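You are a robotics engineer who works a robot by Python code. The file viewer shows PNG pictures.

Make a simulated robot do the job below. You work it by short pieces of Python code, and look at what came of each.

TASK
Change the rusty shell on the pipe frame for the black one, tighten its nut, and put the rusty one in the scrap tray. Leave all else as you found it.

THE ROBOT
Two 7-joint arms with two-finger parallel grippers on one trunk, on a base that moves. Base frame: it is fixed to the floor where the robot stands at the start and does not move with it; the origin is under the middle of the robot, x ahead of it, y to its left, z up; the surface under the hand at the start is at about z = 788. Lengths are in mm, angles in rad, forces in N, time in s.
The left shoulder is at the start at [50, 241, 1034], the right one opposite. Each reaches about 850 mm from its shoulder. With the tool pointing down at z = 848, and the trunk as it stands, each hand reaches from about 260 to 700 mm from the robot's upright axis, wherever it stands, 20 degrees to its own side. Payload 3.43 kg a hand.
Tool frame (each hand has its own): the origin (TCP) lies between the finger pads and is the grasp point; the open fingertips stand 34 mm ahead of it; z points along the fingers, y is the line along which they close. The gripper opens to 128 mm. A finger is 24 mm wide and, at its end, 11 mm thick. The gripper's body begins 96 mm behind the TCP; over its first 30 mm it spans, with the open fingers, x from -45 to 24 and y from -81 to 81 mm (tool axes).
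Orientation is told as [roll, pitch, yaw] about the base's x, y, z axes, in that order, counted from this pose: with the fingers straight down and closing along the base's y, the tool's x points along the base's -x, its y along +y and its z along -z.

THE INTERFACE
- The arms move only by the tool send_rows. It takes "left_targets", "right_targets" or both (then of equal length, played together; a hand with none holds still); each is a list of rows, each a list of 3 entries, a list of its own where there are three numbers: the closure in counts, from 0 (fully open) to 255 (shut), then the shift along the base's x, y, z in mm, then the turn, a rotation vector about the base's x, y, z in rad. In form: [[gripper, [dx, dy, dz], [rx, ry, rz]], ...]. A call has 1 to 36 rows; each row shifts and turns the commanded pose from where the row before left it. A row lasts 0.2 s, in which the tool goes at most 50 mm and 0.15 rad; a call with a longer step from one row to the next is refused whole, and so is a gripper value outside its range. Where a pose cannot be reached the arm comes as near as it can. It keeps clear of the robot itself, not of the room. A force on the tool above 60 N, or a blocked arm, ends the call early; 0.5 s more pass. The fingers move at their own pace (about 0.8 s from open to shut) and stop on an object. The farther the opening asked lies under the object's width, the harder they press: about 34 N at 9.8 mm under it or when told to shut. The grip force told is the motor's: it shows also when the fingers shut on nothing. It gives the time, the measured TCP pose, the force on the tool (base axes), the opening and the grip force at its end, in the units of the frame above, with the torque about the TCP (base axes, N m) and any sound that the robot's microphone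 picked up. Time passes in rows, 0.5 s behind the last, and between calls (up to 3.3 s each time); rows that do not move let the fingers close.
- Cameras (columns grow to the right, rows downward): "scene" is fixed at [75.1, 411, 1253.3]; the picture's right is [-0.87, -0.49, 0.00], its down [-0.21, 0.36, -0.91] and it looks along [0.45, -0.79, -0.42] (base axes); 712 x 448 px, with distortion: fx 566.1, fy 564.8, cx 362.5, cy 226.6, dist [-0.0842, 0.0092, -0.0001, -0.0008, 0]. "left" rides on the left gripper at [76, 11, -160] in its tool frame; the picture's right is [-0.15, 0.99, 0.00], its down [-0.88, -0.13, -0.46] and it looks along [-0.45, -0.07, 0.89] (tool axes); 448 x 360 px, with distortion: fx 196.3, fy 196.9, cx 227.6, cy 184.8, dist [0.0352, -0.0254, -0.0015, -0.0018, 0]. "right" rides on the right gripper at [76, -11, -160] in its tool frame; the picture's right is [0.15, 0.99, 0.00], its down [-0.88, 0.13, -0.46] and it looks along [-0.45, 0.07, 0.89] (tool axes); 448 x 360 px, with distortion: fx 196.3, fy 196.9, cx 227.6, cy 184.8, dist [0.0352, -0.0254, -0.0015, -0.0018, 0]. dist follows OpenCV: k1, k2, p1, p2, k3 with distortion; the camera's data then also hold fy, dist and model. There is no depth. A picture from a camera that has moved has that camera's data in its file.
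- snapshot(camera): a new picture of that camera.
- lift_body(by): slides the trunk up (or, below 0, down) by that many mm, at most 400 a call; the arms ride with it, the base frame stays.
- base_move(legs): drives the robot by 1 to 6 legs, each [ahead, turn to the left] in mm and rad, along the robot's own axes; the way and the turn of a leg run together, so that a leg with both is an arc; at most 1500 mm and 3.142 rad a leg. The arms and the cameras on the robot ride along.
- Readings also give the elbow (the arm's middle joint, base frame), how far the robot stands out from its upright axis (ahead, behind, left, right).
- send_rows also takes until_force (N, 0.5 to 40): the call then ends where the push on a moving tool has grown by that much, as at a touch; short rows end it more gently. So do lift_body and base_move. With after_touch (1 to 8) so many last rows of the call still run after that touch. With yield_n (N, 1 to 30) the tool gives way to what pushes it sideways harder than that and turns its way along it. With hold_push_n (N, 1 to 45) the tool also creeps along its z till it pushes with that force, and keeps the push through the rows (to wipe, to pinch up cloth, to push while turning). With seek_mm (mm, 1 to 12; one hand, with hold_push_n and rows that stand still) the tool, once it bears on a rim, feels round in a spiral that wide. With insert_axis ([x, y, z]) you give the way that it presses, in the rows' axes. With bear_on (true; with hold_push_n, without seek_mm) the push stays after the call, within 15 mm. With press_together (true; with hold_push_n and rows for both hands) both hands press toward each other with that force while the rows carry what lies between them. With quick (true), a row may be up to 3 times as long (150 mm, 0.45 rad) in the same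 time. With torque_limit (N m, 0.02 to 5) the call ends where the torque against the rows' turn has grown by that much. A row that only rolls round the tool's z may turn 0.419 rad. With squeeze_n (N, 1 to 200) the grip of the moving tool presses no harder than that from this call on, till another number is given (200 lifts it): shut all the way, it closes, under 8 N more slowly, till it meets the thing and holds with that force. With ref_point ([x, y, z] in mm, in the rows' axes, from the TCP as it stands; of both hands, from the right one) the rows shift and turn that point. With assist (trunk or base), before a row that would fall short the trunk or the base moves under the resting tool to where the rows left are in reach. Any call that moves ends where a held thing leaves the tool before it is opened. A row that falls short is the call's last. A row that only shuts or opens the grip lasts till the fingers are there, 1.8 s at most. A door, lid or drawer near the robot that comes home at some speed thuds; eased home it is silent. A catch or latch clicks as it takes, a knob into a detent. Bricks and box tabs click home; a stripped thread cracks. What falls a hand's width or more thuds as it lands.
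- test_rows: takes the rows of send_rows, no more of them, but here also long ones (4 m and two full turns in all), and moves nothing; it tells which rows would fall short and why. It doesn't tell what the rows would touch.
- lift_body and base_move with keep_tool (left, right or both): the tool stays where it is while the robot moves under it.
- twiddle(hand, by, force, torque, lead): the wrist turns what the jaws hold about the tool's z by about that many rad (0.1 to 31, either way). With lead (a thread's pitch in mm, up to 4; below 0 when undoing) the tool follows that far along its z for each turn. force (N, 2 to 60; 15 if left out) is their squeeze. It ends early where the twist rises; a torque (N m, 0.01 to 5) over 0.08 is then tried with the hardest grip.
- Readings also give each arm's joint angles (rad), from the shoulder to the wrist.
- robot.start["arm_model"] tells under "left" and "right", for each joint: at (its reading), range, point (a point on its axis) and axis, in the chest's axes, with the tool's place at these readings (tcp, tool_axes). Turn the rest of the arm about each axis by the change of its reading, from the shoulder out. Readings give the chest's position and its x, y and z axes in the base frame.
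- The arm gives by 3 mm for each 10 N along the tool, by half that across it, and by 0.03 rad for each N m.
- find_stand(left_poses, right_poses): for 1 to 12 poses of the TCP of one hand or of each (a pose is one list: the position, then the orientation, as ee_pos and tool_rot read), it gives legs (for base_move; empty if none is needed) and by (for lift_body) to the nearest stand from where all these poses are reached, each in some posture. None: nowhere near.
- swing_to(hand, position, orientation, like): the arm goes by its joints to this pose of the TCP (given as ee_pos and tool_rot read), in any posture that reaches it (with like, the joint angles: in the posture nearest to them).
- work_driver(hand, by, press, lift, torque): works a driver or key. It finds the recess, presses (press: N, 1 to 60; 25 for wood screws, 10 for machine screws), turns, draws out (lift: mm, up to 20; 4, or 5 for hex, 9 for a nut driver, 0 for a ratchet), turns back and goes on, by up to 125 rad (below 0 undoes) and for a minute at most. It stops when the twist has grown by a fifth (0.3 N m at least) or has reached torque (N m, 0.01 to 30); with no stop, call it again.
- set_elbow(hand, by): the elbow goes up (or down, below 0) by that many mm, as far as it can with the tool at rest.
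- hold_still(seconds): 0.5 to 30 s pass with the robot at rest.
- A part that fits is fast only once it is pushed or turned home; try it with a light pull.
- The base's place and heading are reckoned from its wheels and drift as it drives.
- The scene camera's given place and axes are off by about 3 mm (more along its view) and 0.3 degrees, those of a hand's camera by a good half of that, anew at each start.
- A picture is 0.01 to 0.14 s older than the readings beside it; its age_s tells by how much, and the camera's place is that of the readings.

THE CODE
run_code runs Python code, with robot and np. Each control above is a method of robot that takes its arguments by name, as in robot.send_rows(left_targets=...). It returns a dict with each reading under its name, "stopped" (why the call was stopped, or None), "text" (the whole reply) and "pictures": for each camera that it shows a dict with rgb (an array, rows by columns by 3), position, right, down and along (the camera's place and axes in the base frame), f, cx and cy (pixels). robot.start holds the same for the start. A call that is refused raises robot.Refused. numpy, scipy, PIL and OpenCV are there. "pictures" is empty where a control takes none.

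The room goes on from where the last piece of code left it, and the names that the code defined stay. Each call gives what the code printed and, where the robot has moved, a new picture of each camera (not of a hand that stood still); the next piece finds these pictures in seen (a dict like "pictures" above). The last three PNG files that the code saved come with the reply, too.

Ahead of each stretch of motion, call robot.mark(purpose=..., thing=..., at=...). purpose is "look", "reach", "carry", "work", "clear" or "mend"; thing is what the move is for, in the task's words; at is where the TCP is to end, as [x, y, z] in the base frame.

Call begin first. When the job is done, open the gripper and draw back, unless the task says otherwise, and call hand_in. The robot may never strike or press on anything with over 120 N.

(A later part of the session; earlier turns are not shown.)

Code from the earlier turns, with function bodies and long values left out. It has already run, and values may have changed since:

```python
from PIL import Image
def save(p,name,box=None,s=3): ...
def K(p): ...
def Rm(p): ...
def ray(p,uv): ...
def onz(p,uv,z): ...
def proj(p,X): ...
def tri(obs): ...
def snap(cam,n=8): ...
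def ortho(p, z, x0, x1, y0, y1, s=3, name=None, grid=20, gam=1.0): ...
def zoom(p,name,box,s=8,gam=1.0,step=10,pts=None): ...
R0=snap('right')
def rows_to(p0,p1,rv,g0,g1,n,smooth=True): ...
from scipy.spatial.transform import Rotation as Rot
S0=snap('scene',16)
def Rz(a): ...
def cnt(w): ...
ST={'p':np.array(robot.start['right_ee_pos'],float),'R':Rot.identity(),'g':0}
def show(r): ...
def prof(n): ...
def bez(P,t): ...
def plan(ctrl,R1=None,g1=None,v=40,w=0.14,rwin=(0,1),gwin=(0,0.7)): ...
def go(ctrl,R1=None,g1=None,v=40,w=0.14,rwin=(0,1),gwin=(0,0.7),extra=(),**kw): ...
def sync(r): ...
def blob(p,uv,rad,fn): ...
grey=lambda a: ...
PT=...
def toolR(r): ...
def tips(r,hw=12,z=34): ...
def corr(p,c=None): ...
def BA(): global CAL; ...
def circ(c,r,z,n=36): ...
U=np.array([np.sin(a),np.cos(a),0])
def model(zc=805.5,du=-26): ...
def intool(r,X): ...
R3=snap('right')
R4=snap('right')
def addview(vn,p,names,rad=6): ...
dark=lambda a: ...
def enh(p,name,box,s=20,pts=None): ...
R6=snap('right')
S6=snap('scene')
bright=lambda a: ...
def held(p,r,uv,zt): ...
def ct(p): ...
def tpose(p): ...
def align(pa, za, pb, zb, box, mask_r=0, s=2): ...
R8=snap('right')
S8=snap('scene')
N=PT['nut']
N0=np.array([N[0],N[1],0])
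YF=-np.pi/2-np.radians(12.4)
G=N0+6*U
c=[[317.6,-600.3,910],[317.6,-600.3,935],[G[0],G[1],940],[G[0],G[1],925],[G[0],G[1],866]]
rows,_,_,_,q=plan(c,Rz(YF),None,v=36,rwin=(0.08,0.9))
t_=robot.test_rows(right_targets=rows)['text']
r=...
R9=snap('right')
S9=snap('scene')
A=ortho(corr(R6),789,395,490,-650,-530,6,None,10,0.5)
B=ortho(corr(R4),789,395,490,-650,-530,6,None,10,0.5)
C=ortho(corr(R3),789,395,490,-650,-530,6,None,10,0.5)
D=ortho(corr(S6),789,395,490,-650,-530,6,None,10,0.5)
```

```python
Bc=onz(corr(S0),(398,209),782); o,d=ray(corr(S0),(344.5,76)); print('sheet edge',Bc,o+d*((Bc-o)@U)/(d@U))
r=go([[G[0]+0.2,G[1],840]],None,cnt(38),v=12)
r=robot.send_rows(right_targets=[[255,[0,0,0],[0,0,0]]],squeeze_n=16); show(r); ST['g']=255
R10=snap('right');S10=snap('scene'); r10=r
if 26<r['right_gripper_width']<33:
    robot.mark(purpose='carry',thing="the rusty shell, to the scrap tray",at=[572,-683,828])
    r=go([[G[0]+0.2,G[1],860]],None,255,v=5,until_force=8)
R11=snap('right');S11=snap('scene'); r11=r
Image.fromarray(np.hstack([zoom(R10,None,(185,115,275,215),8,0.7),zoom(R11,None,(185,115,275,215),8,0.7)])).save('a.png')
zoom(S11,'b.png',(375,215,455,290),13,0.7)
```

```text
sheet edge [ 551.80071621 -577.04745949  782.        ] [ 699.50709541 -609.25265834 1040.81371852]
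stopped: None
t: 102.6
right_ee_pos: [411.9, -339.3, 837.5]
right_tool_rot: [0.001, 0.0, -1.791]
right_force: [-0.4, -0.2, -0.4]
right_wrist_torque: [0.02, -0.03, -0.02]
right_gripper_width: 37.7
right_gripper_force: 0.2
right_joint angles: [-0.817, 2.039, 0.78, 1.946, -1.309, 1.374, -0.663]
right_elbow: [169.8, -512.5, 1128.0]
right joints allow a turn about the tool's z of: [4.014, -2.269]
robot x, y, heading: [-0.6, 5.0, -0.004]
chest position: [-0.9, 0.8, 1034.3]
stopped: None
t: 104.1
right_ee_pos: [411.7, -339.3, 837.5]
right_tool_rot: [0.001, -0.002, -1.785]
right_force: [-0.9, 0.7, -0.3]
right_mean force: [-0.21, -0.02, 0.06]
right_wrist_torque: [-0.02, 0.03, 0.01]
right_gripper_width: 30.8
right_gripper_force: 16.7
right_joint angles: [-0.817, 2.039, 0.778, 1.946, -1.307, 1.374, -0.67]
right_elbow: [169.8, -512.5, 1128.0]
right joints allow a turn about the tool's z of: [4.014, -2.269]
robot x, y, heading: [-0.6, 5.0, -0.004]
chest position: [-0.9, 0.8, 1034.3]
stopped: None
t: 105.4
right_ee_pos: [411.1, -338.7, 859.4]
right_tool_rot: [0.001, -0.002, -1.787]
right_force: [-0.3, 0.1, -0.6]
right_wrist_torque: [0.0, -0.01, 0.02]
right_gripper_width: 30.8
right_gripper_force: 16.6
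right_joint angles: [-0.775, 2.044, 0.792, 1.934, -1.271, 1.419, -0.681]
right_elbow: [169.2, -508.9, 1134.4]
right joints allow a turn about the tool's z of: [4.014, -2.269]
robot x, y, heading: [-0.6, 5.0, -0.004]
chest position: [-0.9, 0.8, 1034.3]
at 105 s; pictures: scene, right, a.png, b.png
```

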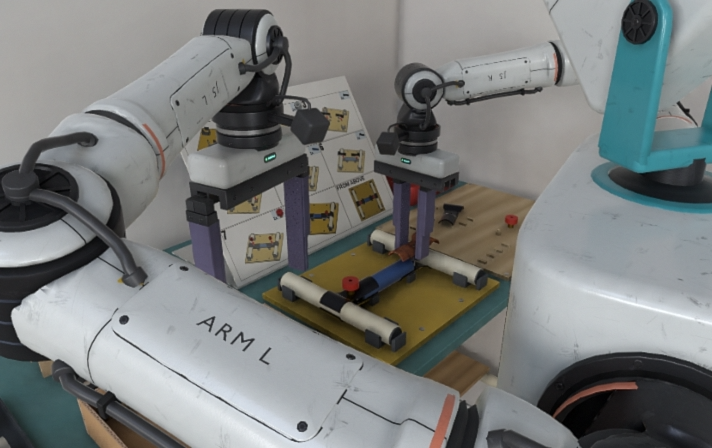

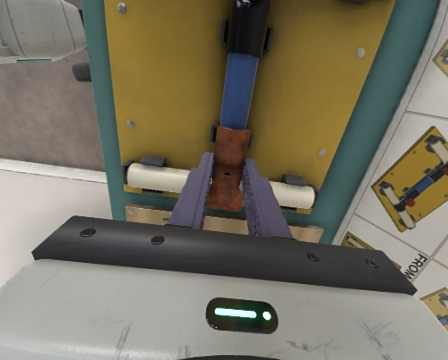

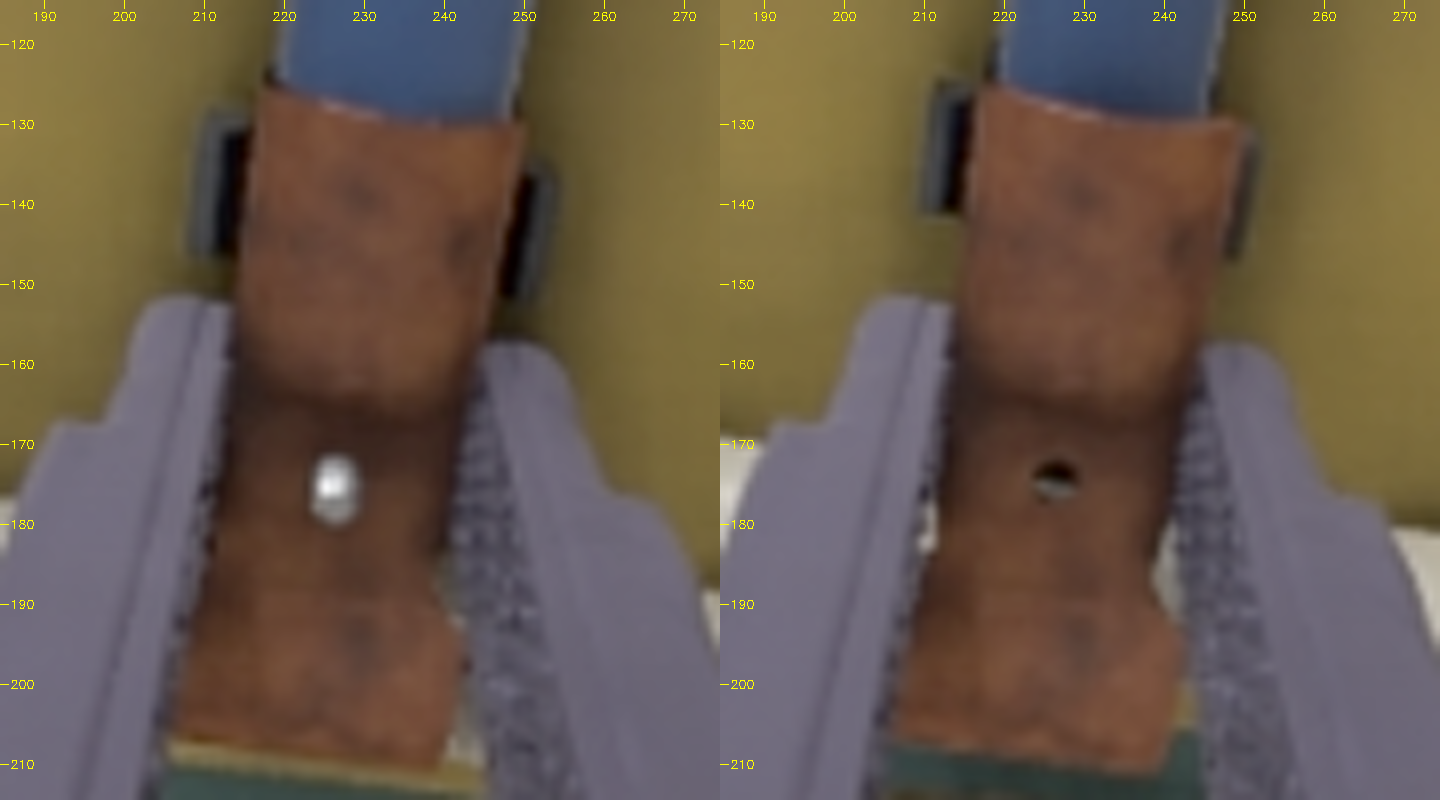

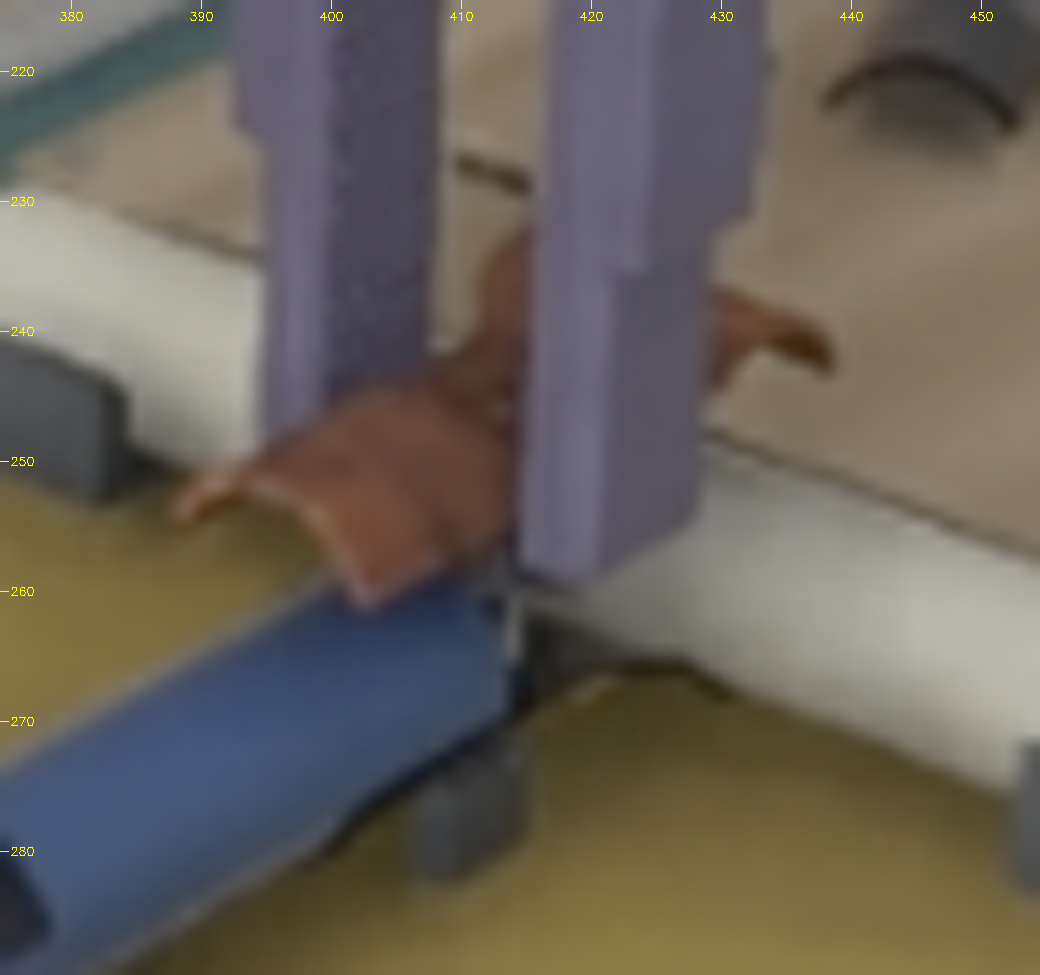

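```python
TIP=np.array([582,-691,800.])
for tilt,ang in [(0.35,-25),(0.40,-25),(0.45,-25),(0.5,-25),(0.45,-12.4)]:
    d=np.array([np.cos(np.radians(ang)),np.sin(np.radians(ang)),0]); Rt=Rot.from_rotvec(np.cross([0,0,-1.],d)*tilt)
    tcp=TIP-34*Rt.apply([0,0,-1.])
    c=[[G[0],G[1],910],[440,-500,915],[500,-670,915],tcp+[0,0,55]]
    rows,_,_,_,q=plan(c,Rt*Rz(YF),None,v=36,rwin=(0.15,0.9))
    print(tilt,ang,tcp.round(0),len(rows),robot.test_rows(right_targets=rows+[[255,[0,0,-16],[0,0,0]]]*4)['text'])
print(q.round(0))
```

```text
0.35 -25 [ 571. -686.  832.] 14 right hand would fall short: row 14, 18 (row 14: joint 1 at its end (1 is at the shoulder); short by 9.0 mm and 0.0 rad; another posture of the arm reaches the last pose; with assist the robot looks for a place from which the rows are in reach)
0.4 -25 [ 570. -685.  831.] 14 every row is in reach
0.45 -25 [ 569. -685.  831.] 14 every row is in reach
0.5 -25 [ 567. -684.  830.] 14 every row is in reach
0.45 -12.4 [ 568. -688.  831.] 14 every row is in reach
[[ 411. -339.  860.]
 [ 412. -342.  871.]
 [ 416. -362.  886.]
 [ 423. -393.  896.]
 [ 431. -426.  902.]
 [ 440. -458.  906.]
 [ 450. -490.  908.]
 [ 460. -522.  909.]
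 [ 472. -554.  909.]
 [ 485. -585.  908.]
 [ 500. -615.  906.]
 [ 517. -644.  903.]
 [ 538. -669.  897.]
 [ 557. -684.  890.]
 [ 568. -688.  886.]]
at 105 s; pictures: scene
```

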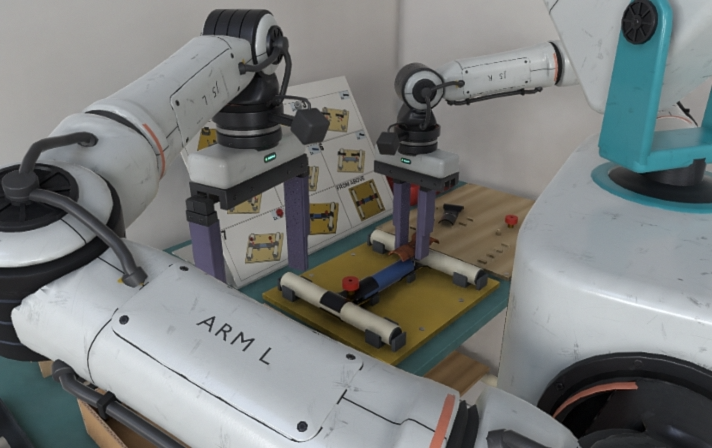

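```python
tilt,ang=0.44,-15
d=np.array([np.cos(np.radians(ang)),np.sin(np.radians(ang)),0]); Rt=Rot.from_rotvec(np.cross([0,0,-1.],d)*tilt)
tcp=np.array([583,-692,800.])-34*Rt.apply([0,0,-1.])
c=[[G[0],G[1],910],[440,-520,915],[490,-680,915],tcp+[0,0,75],tcp+[0,0,70],tcp+[0,0,25]]
rows,_,_,_,q=plan(c,Rt*Rz(YF),None,v=34,rwin=(0.15,0.8)); print(q.round(0))
t_=robot.test_rows(right_targets=rows+[[255,[0,0,-16],[0,0,0]]]*2)['text'];print(t_)
if t_.startswith('every'):
    r=go(c,Rt*Rz(YF),255,v=34,rwin=(0.15,0.8))
    R12=snap('right');S12=snap('scene'); r12=r
    save(R12,'a.png',(60,0,448,280),3)
    zoom(S12,'b.png',(360,110,480,290),6,0.7)
```

```text
[[ 411. -339.  860.]
 [ 412. -343.  871.]
 [ 416. -363.  884.]
 [ 422. -394.  894.]
 [ 430. -426.  900.]
 [ 438. -458.  904.]
 [ 448. -490.  907.]
 [ 458. -521.  908.]
 [ 470. -553.  909.]
 [ 484. -583.  910.]
 [ 499. -612.  909.]
 [ 517. -641.  907.]
 [ 538. -666.  903.]
 [ 561. -685.  890.]
 [ 569. -688.  867.]
 [ 569. -688.  856.]]
every row is in reach
stopped: None
t: 108.9
right_ee_pos: [569.6, -688.7, 855.9]
right_tool_rot: [0.435, -0.02, -1.789]
right_force: [-0.5, 0.3, -0.4]
right_wrist_torque: [0.0, -0.01, 0.04]
right_gripper_width: 30.8
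right_gripper_force: 16.5
right_joint angles: [-1.169, 2.197, 0.536, 0.536, -0.689, 1.035, -1.988]
right_elbow: [233.6, -488.9, 1093.0]
right joints allow a turn about the tool's z of: [5.236, -1.047]
robot x, y, heading: [-0.6, 5.0, -0.004]
chest position: [-0.9, -0.1, 1034.0]
at 109 s; pictures: scene, right, a.png, b.png
```

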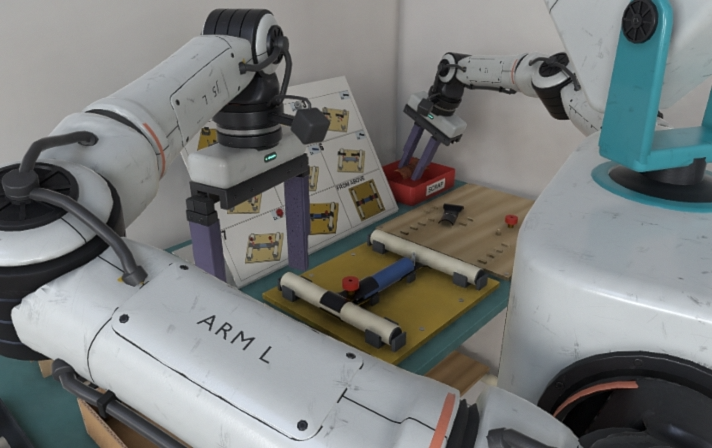

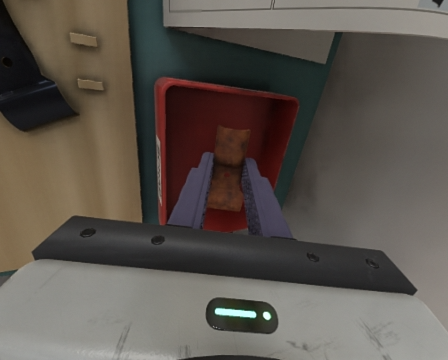

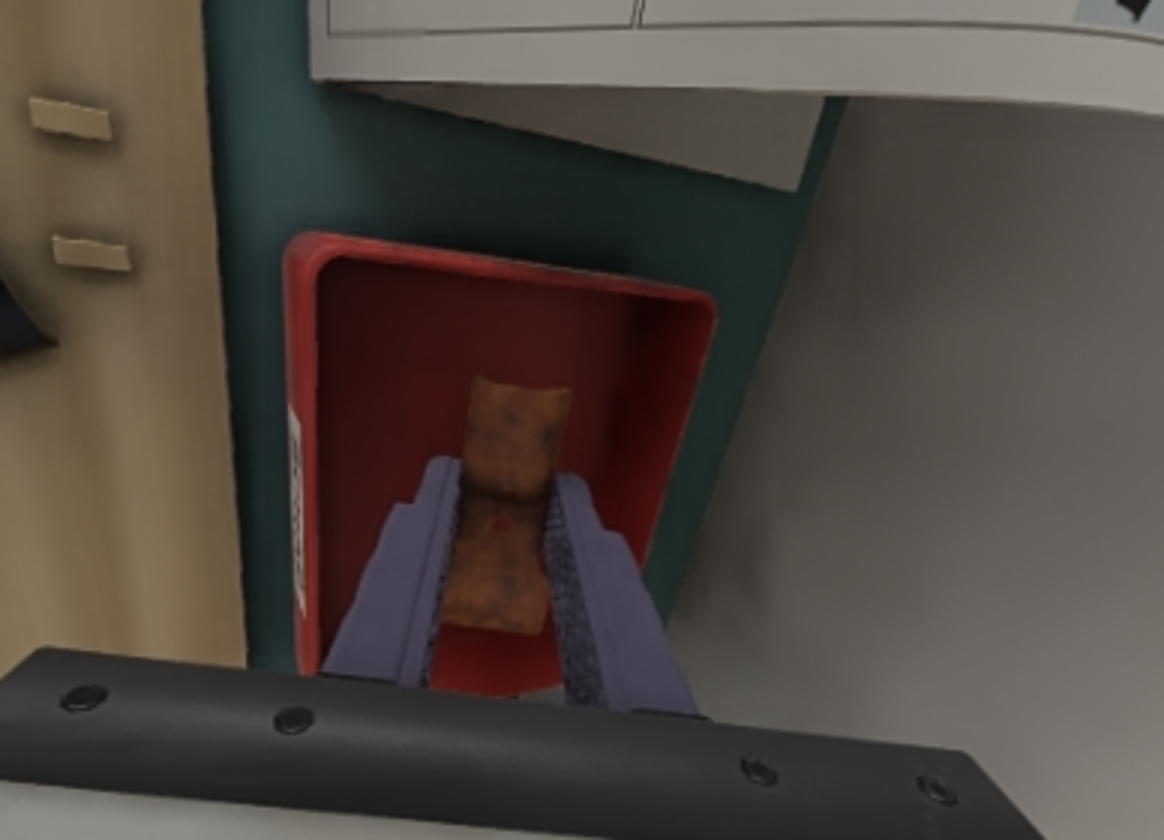

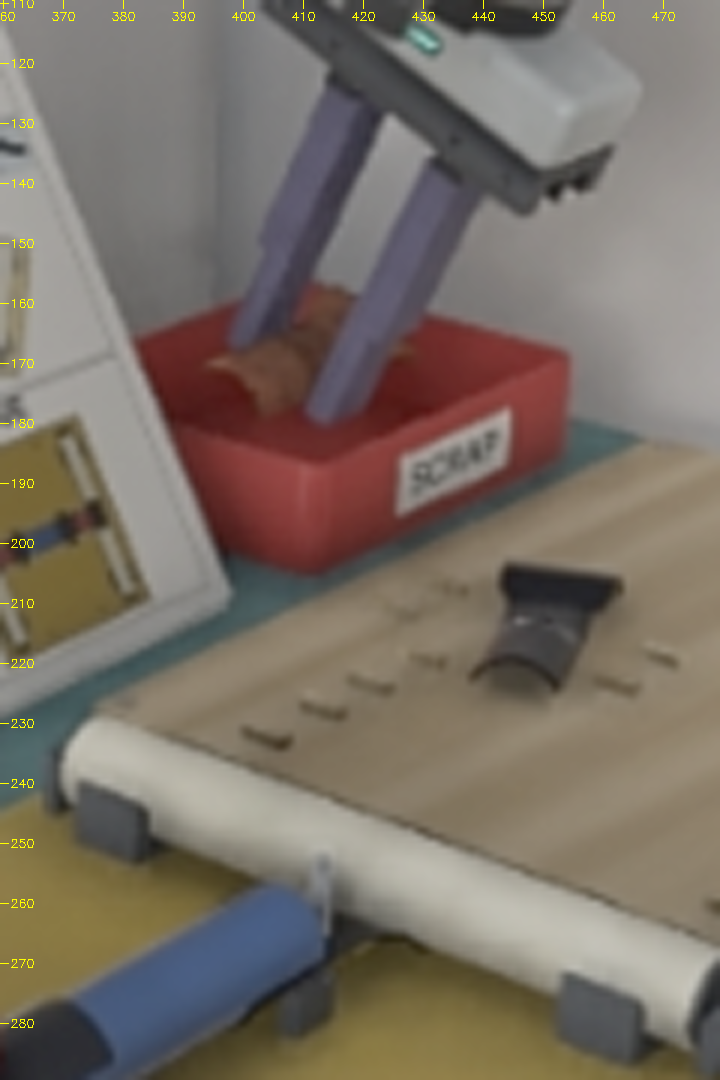

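```python
print('table',tri([(corr(R12),(164,26.5)),(corr(S12),(398,209))]),tri([(corr(R12),(158,82)),(corr(S12),(411,204.5))]))
r=go([tcp+[0,0,-7]],None,255,v=5,until_force=3)
robot.mark(purpose='clear',thing="the rusty shell in the scrap tray",at=(tcp+[-20,5,60]).tolist())
r=robot.send_rows(right_targets=[[cnt(46),[0,0,0],[0,0,0]]]); ST['g']=cnt(46); show(r)
R13=snap('right',3)
save(R13,'a.png',(120,60,340,260),4)
YB=-1.385; Ub=np.array([-np.cos(YB),-np.sin(YB),0]); H=PT['hole']; GB=np.array([H[0],H[1],0])+6*Ub
c=[ST['p']+[-18,5,70],ST['p']+[-25,8,90],[GB[0],GB[1],915],[GB[0],GB[1],900],[GB[0],GB[1],845]]
rows,_,_,_,q=plan(c,Rz(YB),cnt(38),v=30,rwin=(0.3,0.9),gwin=(0.4,0.5)); print(q.round(0))
print(robot.test_rows(right_targets=rows+[[255,[0,0,-14],[0,0,0]]]*2)['text'])
```

```text
table (array([ 550.8, -575.2,  782.9]), [0.1, 0.1]) (array([ 537.7, -614. ,  781.6]), [1.1, 1.1])
stopped: stopped in row 9 (right hand): the force on the tool changed by as much as was asked; the commanded pose now lies on the row's line, as far along as the tool got
t: 111.5
right_ee_pos: [568.7, -688.3, 825.8]
right_tool_rot: [0.431, -0.018, -1.789]
right_force: [0.2, -0.8, 0.5]
right_wrist_torque: [0.0, 0.01, 0.04]
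right_gripper_width: 30.8
right_gripper_force: 16.6
right_joint angles: [-1.164, 2.285, 0.124, 0.559, -0.229, 0.932, -2.114]
right_elbow: [242.8, -476.3, 1095.9]
right joints allow a turn about the tool's z of: [5.236, -0.873]
robot x, y, heading: [-0.6, 5.0, -0.004]
chest position: [-0.1, -0.3, 1032.9]
stopped in row 9 (right hand): the force on the tool changed by as much as was asked; the commanded pose now lies on the row's line, as far along as the tool got
stopped: None
t: 112.0
right_ee_pos: [569.7, -687.5, 830.7]
right_tool_rot: [0.437, -0.019, -1.79]
right_force: [0.5, -0.6, 5.2]
right_mean force: [0.14, -0.37, 2.46]
right_wrist_torque: [0.04, 0.1, 0.05]
right_gripper_width: 46.3
right_gripper_force: 0.0
right_joint angles: [-1.154, 2.283, 0.122, 0.567, -0.232, 0.929, -2.112]
right_elbow: [242.8, -475.1, 1097.2]
right joints allow a turn about the tool's z of: [5.236, -0.873]
robot x, y, heading: [-0.6, 5.0, -0.004]
chest position: [-0.6, 0.1, 1033.1]
[[ 569. -688.  826.]
 [ 566. -688.  836.]
 [ 559. -685.  857.]
 [ 545. -676.  882.]
 [ 525. -661.  897.]
 [ 503. -642.  904.]
 [ 480. -622.  904.]
 [ 458. -603.  898.]
 [ 443. -589.  878.]
 [ 440. -587.  856.]
 [ 440. -586.  845.]]
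every row is in reach
at 112 s; pictures: scene, right, a.png
```

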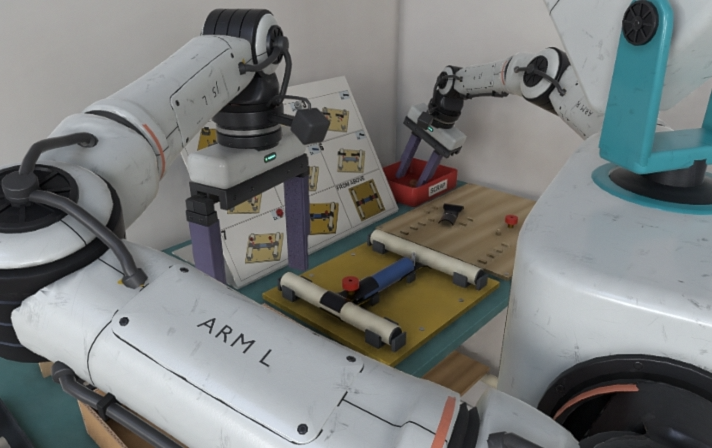

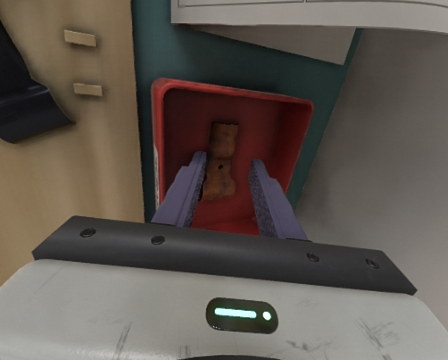

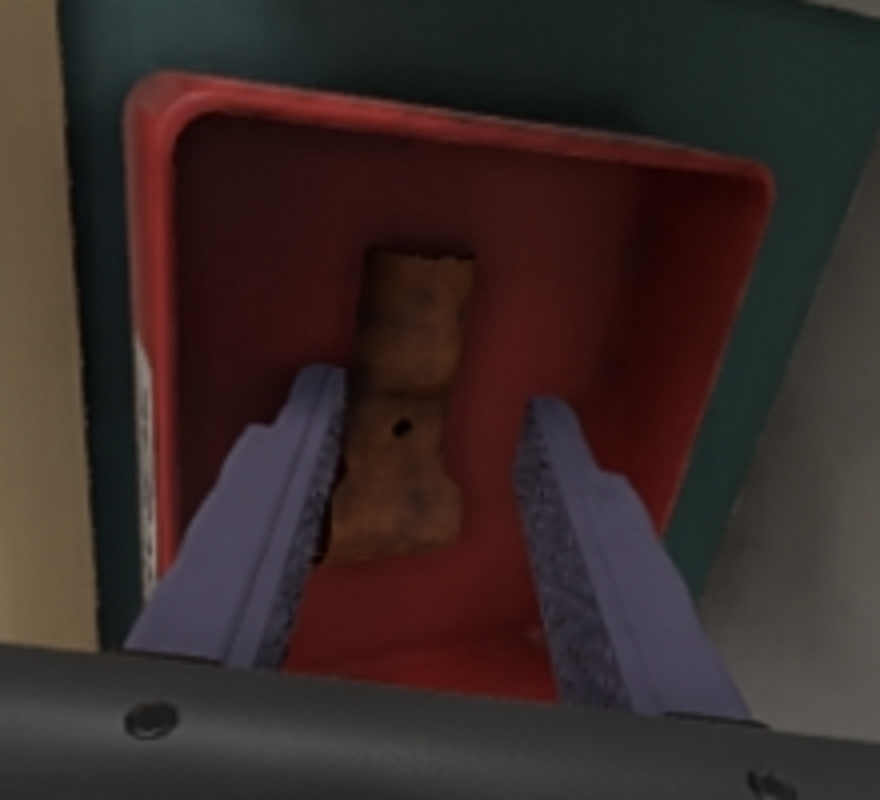

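```python
robot.mark(purpose='reach',thing="the black shell",at=[GB[0],GB[1],821])
c=[ST['p']+[-2,0,75],ST['p']+[-12,3,95],[GB[0],GB[1],915],[GB[0],GB[1],900],[GB[0],GB[1],843]]
rows,_,_,_,q=plan(c,Rz(YB),cnt(38),v=28,rwin=(0.35,0.9),gwin=(0.4,0.5))
t_=robot.test_rows(right_targets=rows)['text'];print(t_)
if t_.startswith('every'):
    r=go(c,Rz(YB),cnt(38),v=28,rwin=(0.35,0.9),gwin=(0.4,0.41))
    R14=snap('right');S14=snap('scene'); r14=r
    print(tpose(R14)[0],ST['p'])
    ortho(ct(R14),r['right_ee_pos'][2]-789,-60,60,-45,45,9,'a.png',10,0.6)
    zoom(S14,'b.png',(415,175,485,245),14,0.7)
```

```text
every row is in reach
stopped: None
t: 114.7
right_ee_pos: [437.9, -586.5, 844.7]
right_tool_rot: [0.007, -0.006, -1.387]
right_force: [0.0, 0.0, 0.9]
right_wrist_torque: [-0.02, -0.02, -0.02]
right_gripper_width: 37.9
right_gripper_force: 0.1
right_joint angles: [-0.602, 2.335, -0.173, 1.241, -0.576, 1.107, -2.15]
right_elbow: [186.4, -467.6, 1197.8]
right joints allow a turn about the tool's z of: [5.411, -1.047]
robot x, y, heading: [-0.6, 5.0, -0.004]
chest position: [-0.1, -0.2, 1032.9]
[ 438.60102491 -583.84508388  841.98665256] [ 440.09343626 -586.45487461  843.        ]
at 115 s; pictures: scene, right, a.png, b.png
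```

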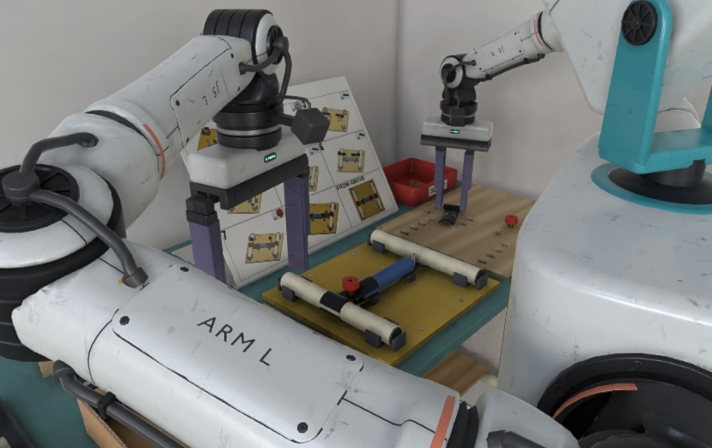

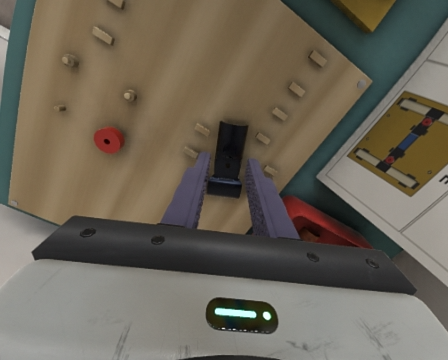

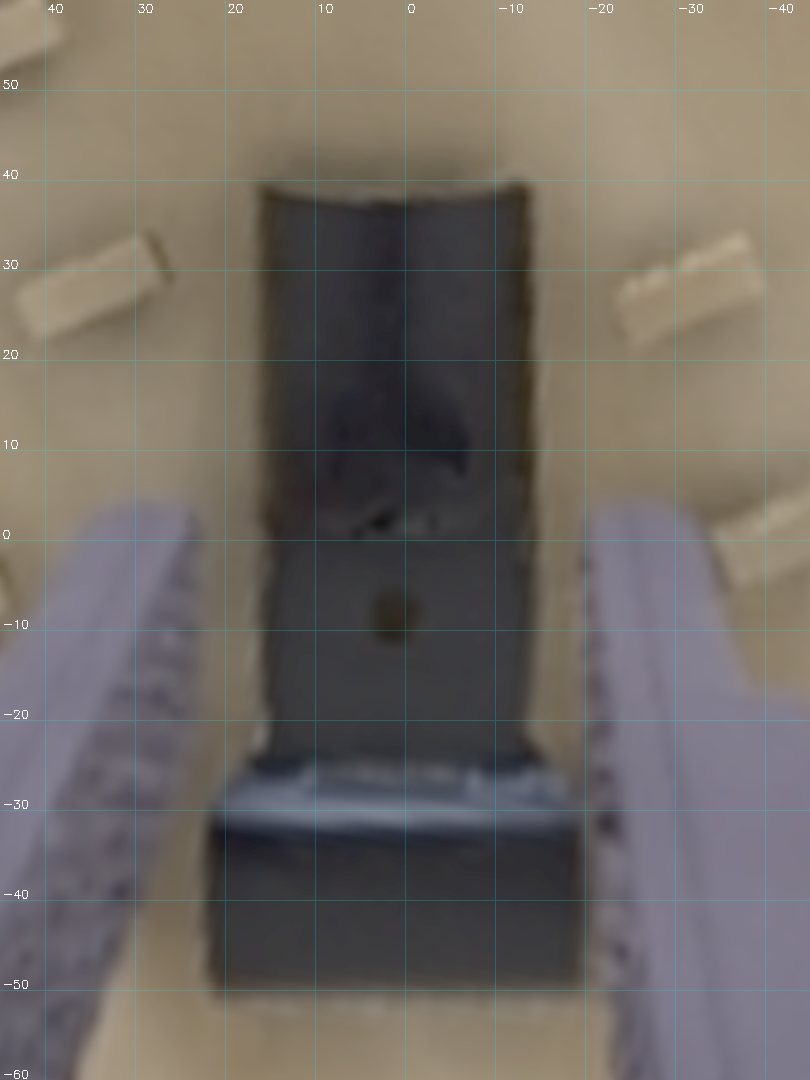

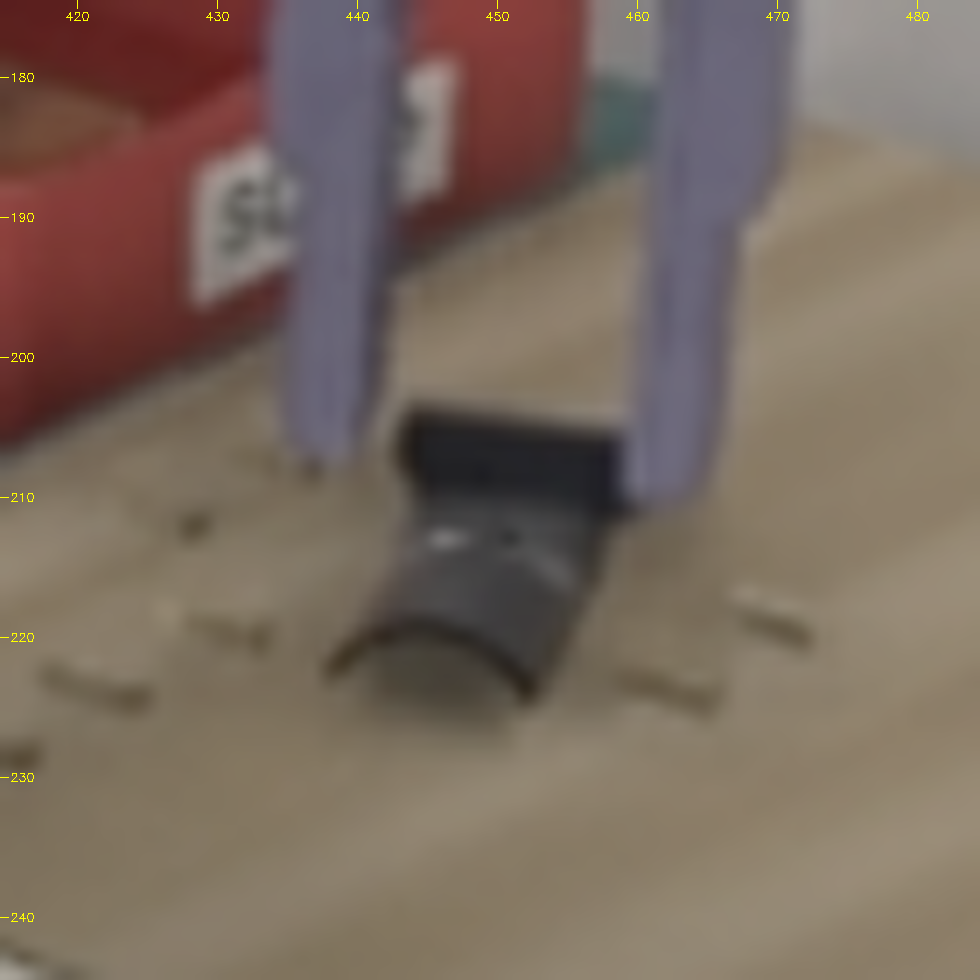

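```python
ST['R']=Rot.from_euler('xyz',[0.006,-0.005,YB]); ST['p']=np.array([438.6,-585.6,843.2])
pb=ST['p']+[1.0,-0.2,0]
r=go([[pb[0],pb[1],826]],Rz(YB),None,v=8)
r=go([[pb[0],pb[1],816]],None,None,v=1.5,until_force=3)
R15=snap('right');S15=snap('scene'); r15=r
print(tpose(R15)[0])
ortho(ct(R15),31.5,-60,60,-45,45,9,'a.png',10,0.6)
zoom(S15,'b.png',(425,190,480,235),18,0.7)
```

```text
stopped: None
t: 115.7
right_ee_pos: [442.0, -585.8, 825.5]
right_tool_rot: [0.003, 0.0, -1.388]
right_force: [-0.5, -0.1, -0.3]
right_wrist_torque: [-0.03, -0.01, 0.01]
right_gripper_width: 37.9
right_gripper_force: 0.1
right_joint angles: [-0.658, 2.318, -0.147, 1.222, -0.574, 1.086, -2.155]
right_elbow: [193.5, -470.9, 1186.8]
right joints allow a turn about the tool's z of: [5.411, -1.047]
robot x, y, heading: [-0.6, 5.0, -0.004]
chest position: [0.0, -0.3, 1032.9]
stopped: stopped in row 7 (right hand): the force on the tool changed by as much as was asked; the commanded pose now lies on the row's line, as far along as the tool got
t: 117.6
right_ee_pos: [442.0, -586.0, 822.3]
right_tool_rot: [0.003, 0.0, -1.388]
right_force: [0.3, 0.9, -0.2]
right_wrist_torque: [0.0, 0.0, 0.02]
right_gripper_width: 37.9
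right_gripper_force: 0.1
right_joint angles: [-0.667, 2.314, -0.143, 1.222, -0.578, 1.08, -2.155]
right_elbow: [194.2, -471.5, 1184.4]
right joints allow a turn about the tool's z of: [5.411, -1.047]
robot x, y, heading: [-0.6, 5.0, -0.004]
chest position: [-0.1, -0.3, 1032.9]
stopped in row 7 (right hand): the force on the tool changed by as much as was asked; the commanded pose now lies on the row's line, as far along as the tool got
[ 440.44946226 -587.06438893  821.19404726]
at 118 s; pictures: scene, right, a.png, b.png
```

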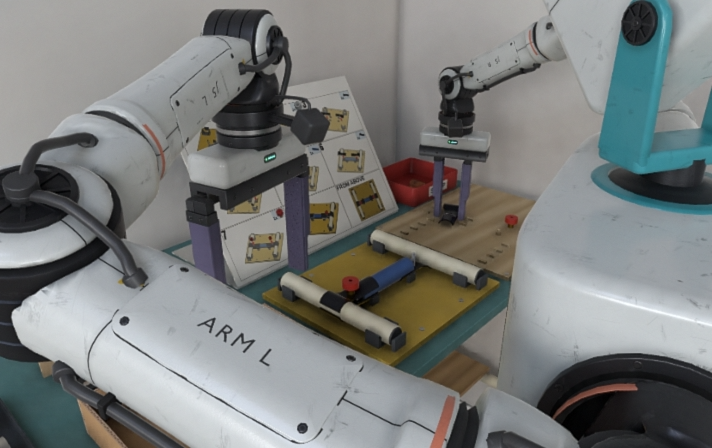

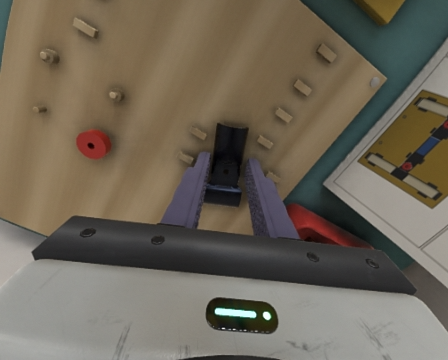

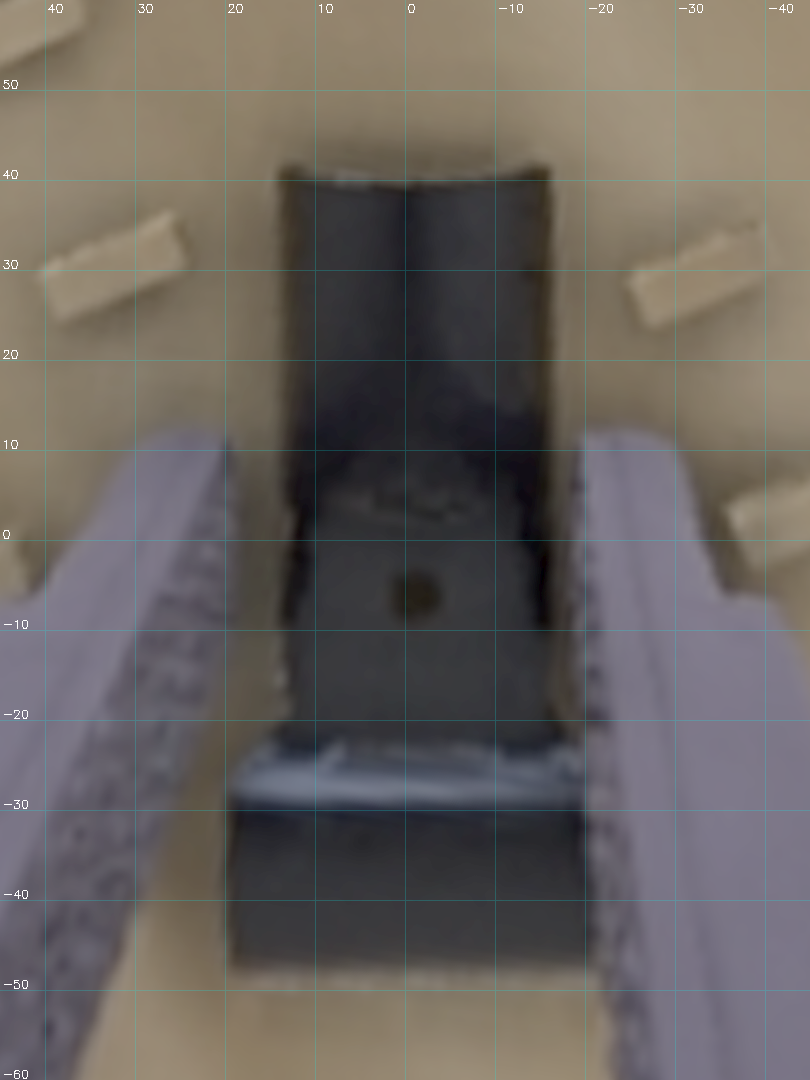

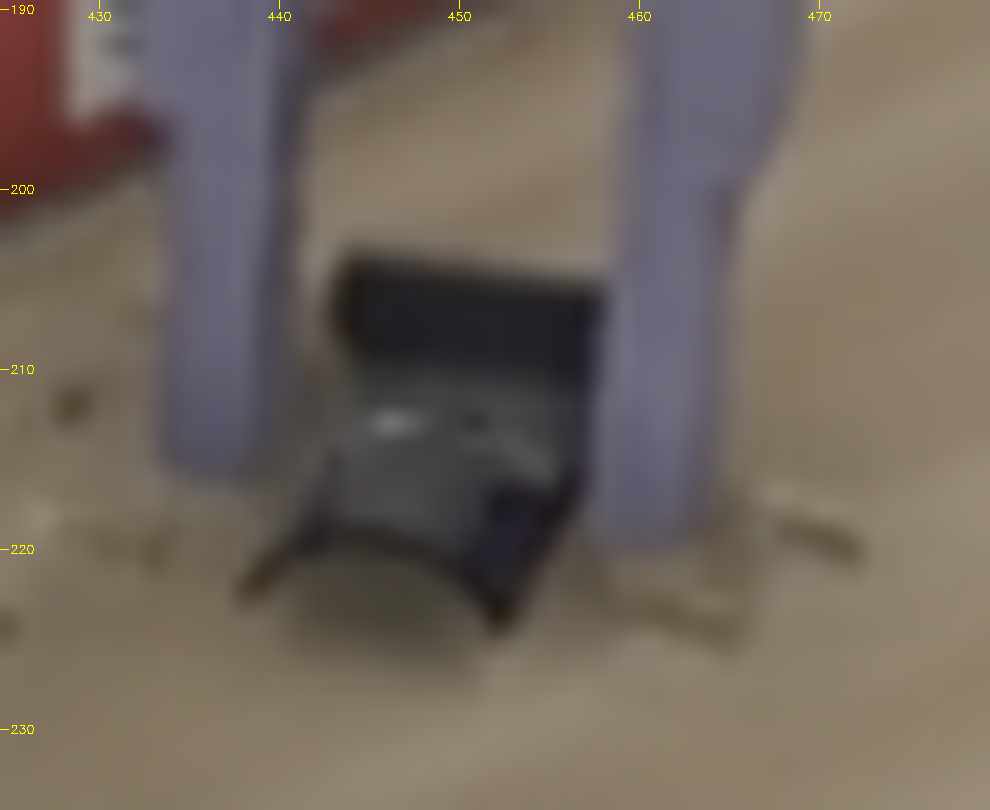

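```python
r=robot.send_rows(right_targets=[[255,[-0.4,0,-0.5],[0,0,0]],[255,[0,0,0],[0,0,0]],[255,[0,0,0],[0,0,0]],[255,[0,0,0],[0,0,0]],[255,[0,0,0],[0,0,0]]],squeeze_n=20); show(r); ST['g']=255
ST['p']=np.array([440.8,-586.5,821.3]); ST['R']=Rot.from_euler('xyz',[0.002,0,-1.387])
R16=snap('right');S16=snap('scene'); r16=r
print(tpose(R16)[0])
Image.fromarray(np.hstack([ortho(ct(R16),31.5,-60,60,-40,40,8,None,10,0.6),ortho(ct(R10),28.5,-60,60,-40,40,8,None,10,0.6)])).save('a.png')
zoom(S16,'b.png',(425,190,480,235),18,0.7)
```

```text
stopped: None
t: 119.1
right_ee_pos: [442.0, -586.1, 822.3]
right_tool_rot: [0.003, -0.002, -1.388]
right_force: [0.4, 0.3, 2.7]
right_mean force: [0.15, -0.35, 2.08]
right_wrist_torque: [-0.01, 0.06, -0.02]
right_gripper_width: 30.8
right_gripper_force: 19.4
right_joint angles: [-0.667, 2.314, -0.143, 1.222, -0.578, 1.079, -2.155]
right_elbow: [194.2, -471.5, 1184.4]
right joints allow a turn about the tool's z of: [5.411, -1.047]
robot x, y, heading: [-0.6, 5.0, -0.004]
chest position: [-0.2, -0.2, 1032.9]
[ 440.41398529 -587.14969936  821.18746308]
at 119 s; pictures: scene, right, a.png, b.png
```

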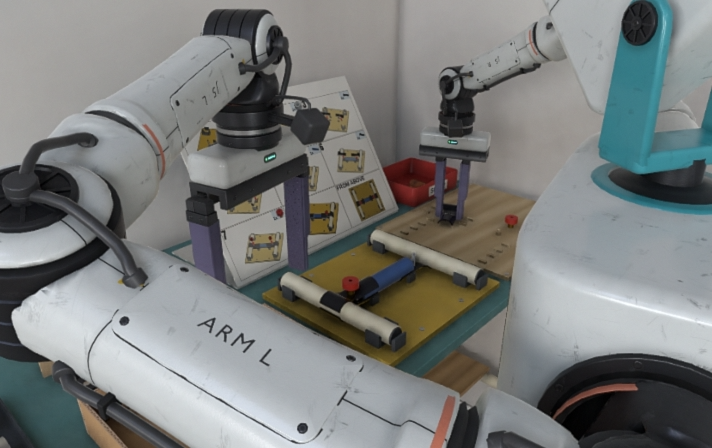

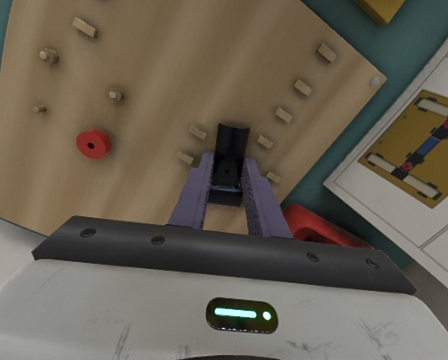

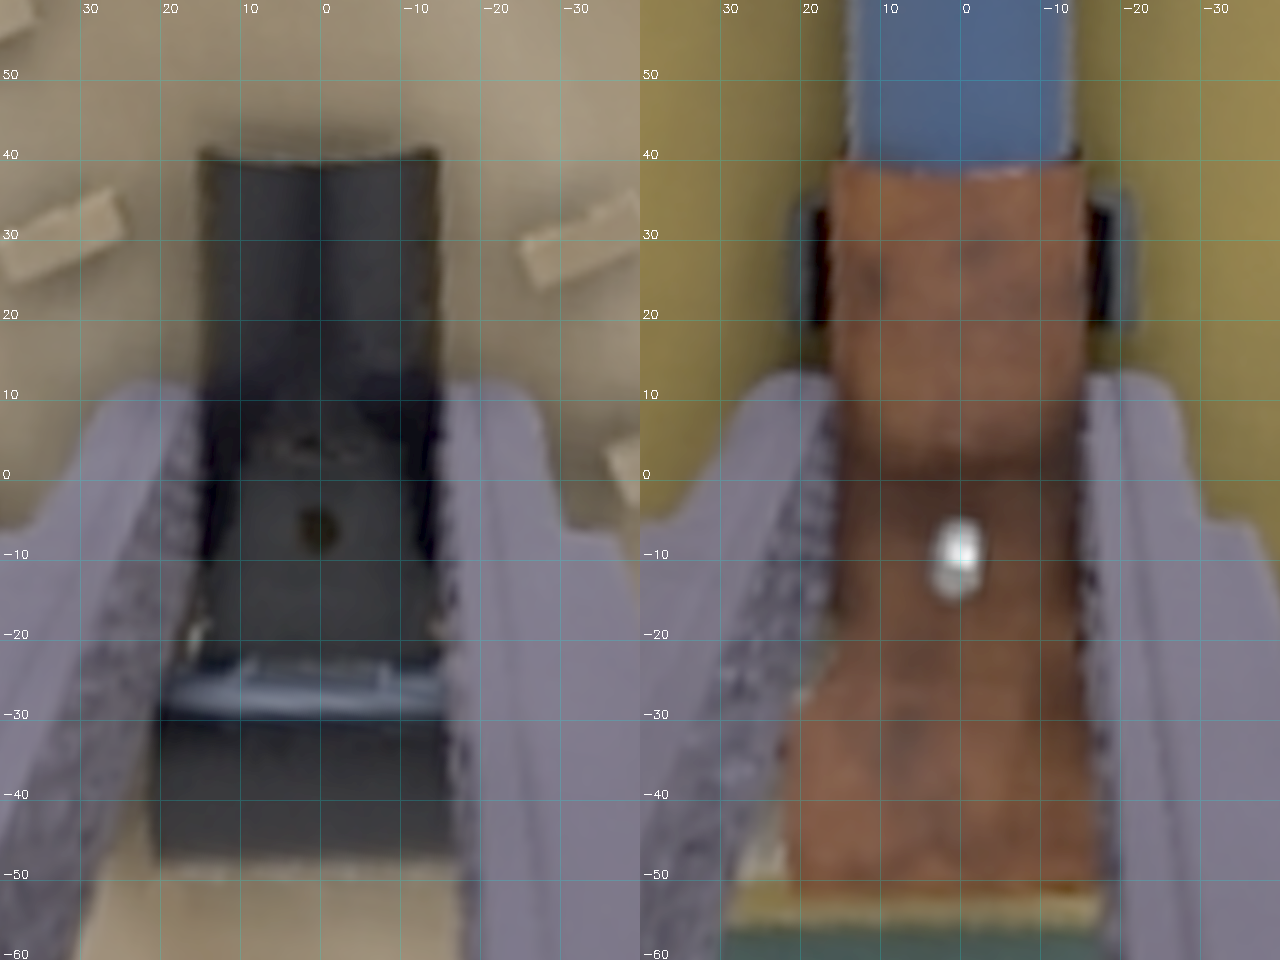

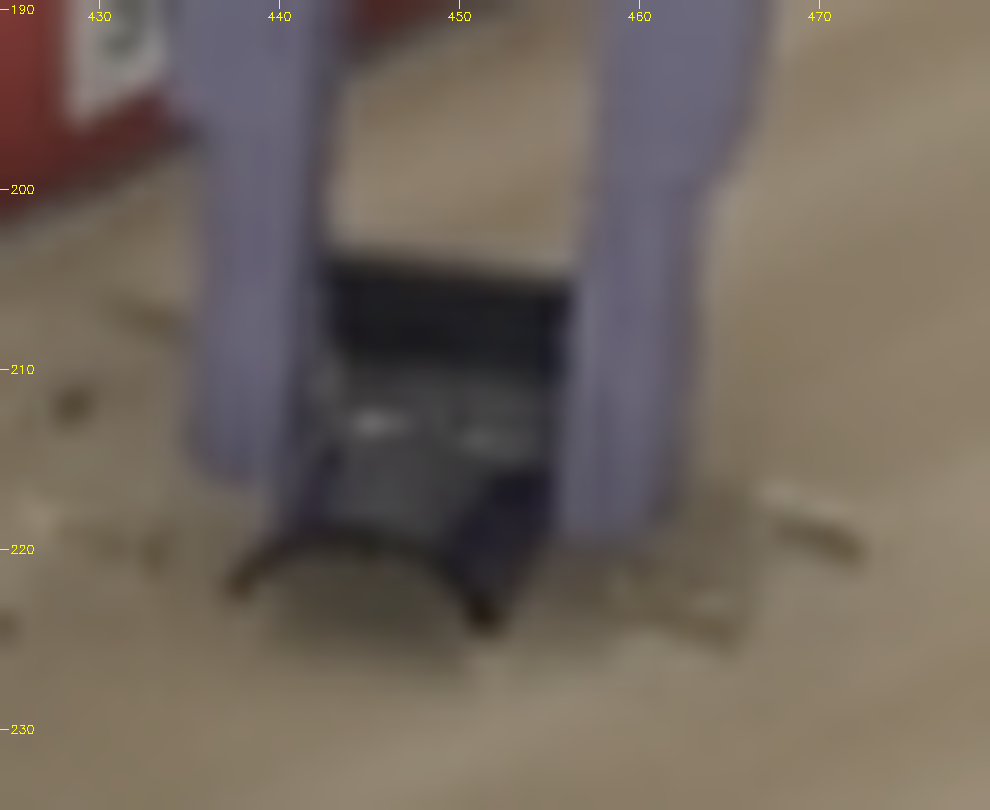

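```python
robot.mark(purpose='carry',thing="the black shell, onto the pipe frame",at=[G[0],G[1],842])
p=ST['p']
c=[[p[0],p[1],890],[p[0],p[1],905],[G[0],G[1],915],[G[0],G[1],905],[G[0],G[1],863]]
rows,_,_,_,q=plan(c,Rz(YF),255,v=28,rwin=(0.1,0.9)); print(q.round(0))
t_=robot.test_rows(right_targets=rows)['text'];print(t_)
if t_.startswith('every'):
    r=go(c,Rz(YF),255,v=28,rwin=(0.1,0.9))
    R17=snap('right');S17=snap('scene'); r17=r
    print(tpose(R17)[0],ST['p'])
    Image.fromarray(np.hstack([ortho(ct(R17),863-811,-60,60,-40,40,8,None,10,0.6),ortho(ct(R9),866-811,-60,60,-40,40,8,None,10,0.6)])).save('a.png')
    zoom(S17,'b.png',(375,215,455,290),13,0.7)
```

```text
[[ 441. -586.  821.]
 [ 441. -586.  830.]
 [ 441. -585.  850.]
 [ 439. -572.  872.]
 [ 436. -550.  885.]
 [ 433. -525.  893.]
 [ 430. -500.  898.]
 [ 427. -474.  901.]
 [ 424. -448.  903.]
 [ 421. -422.  903.]
 [ 418. -397.  902.]
 [ 415. -371.  899.]
 [ 412. -347.  889.]
 [ 411. -339.  872.]
 [ 411. -339.  863.]]
every row is in reach
stopped: stopped in row 5 (right hand): the held thing left the tool; the commanded pose is now the measured one
t: 120.7
right_ee_pos: [436.5, -534.1, 889.8]
right_tool_rot: [-0.001, -0.001, -1.488]
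right_force: [-0.5, -0.1, 0.4]
right_wrist_torque: [0.02, 0.05, 0.0]
right_gripper_width: 6.9
right_gripper_force: 0.0
right_joint angles: [-0.438, 2.346, -0.094, 1.393, -0.707, 1.199, -1.859]
right_elbow: [159.1, -464.2, 1221.0]
right joints allow a turn about the tool's z of: [5.061, -1.222]
robot x, y, heading: [-0.6, 5.0, -0.004]
chest position: [0.0, -0.4, 1034.5]
stopped in row 5 (right hand): the held thing left the tool; the commanded pose is now the measured one
[ 436.59546793 -535.70742876  887.71007549] [ 436.5 -534.1  889.8]
at 121 s; pictures: scene, right, a.png, b.png
```

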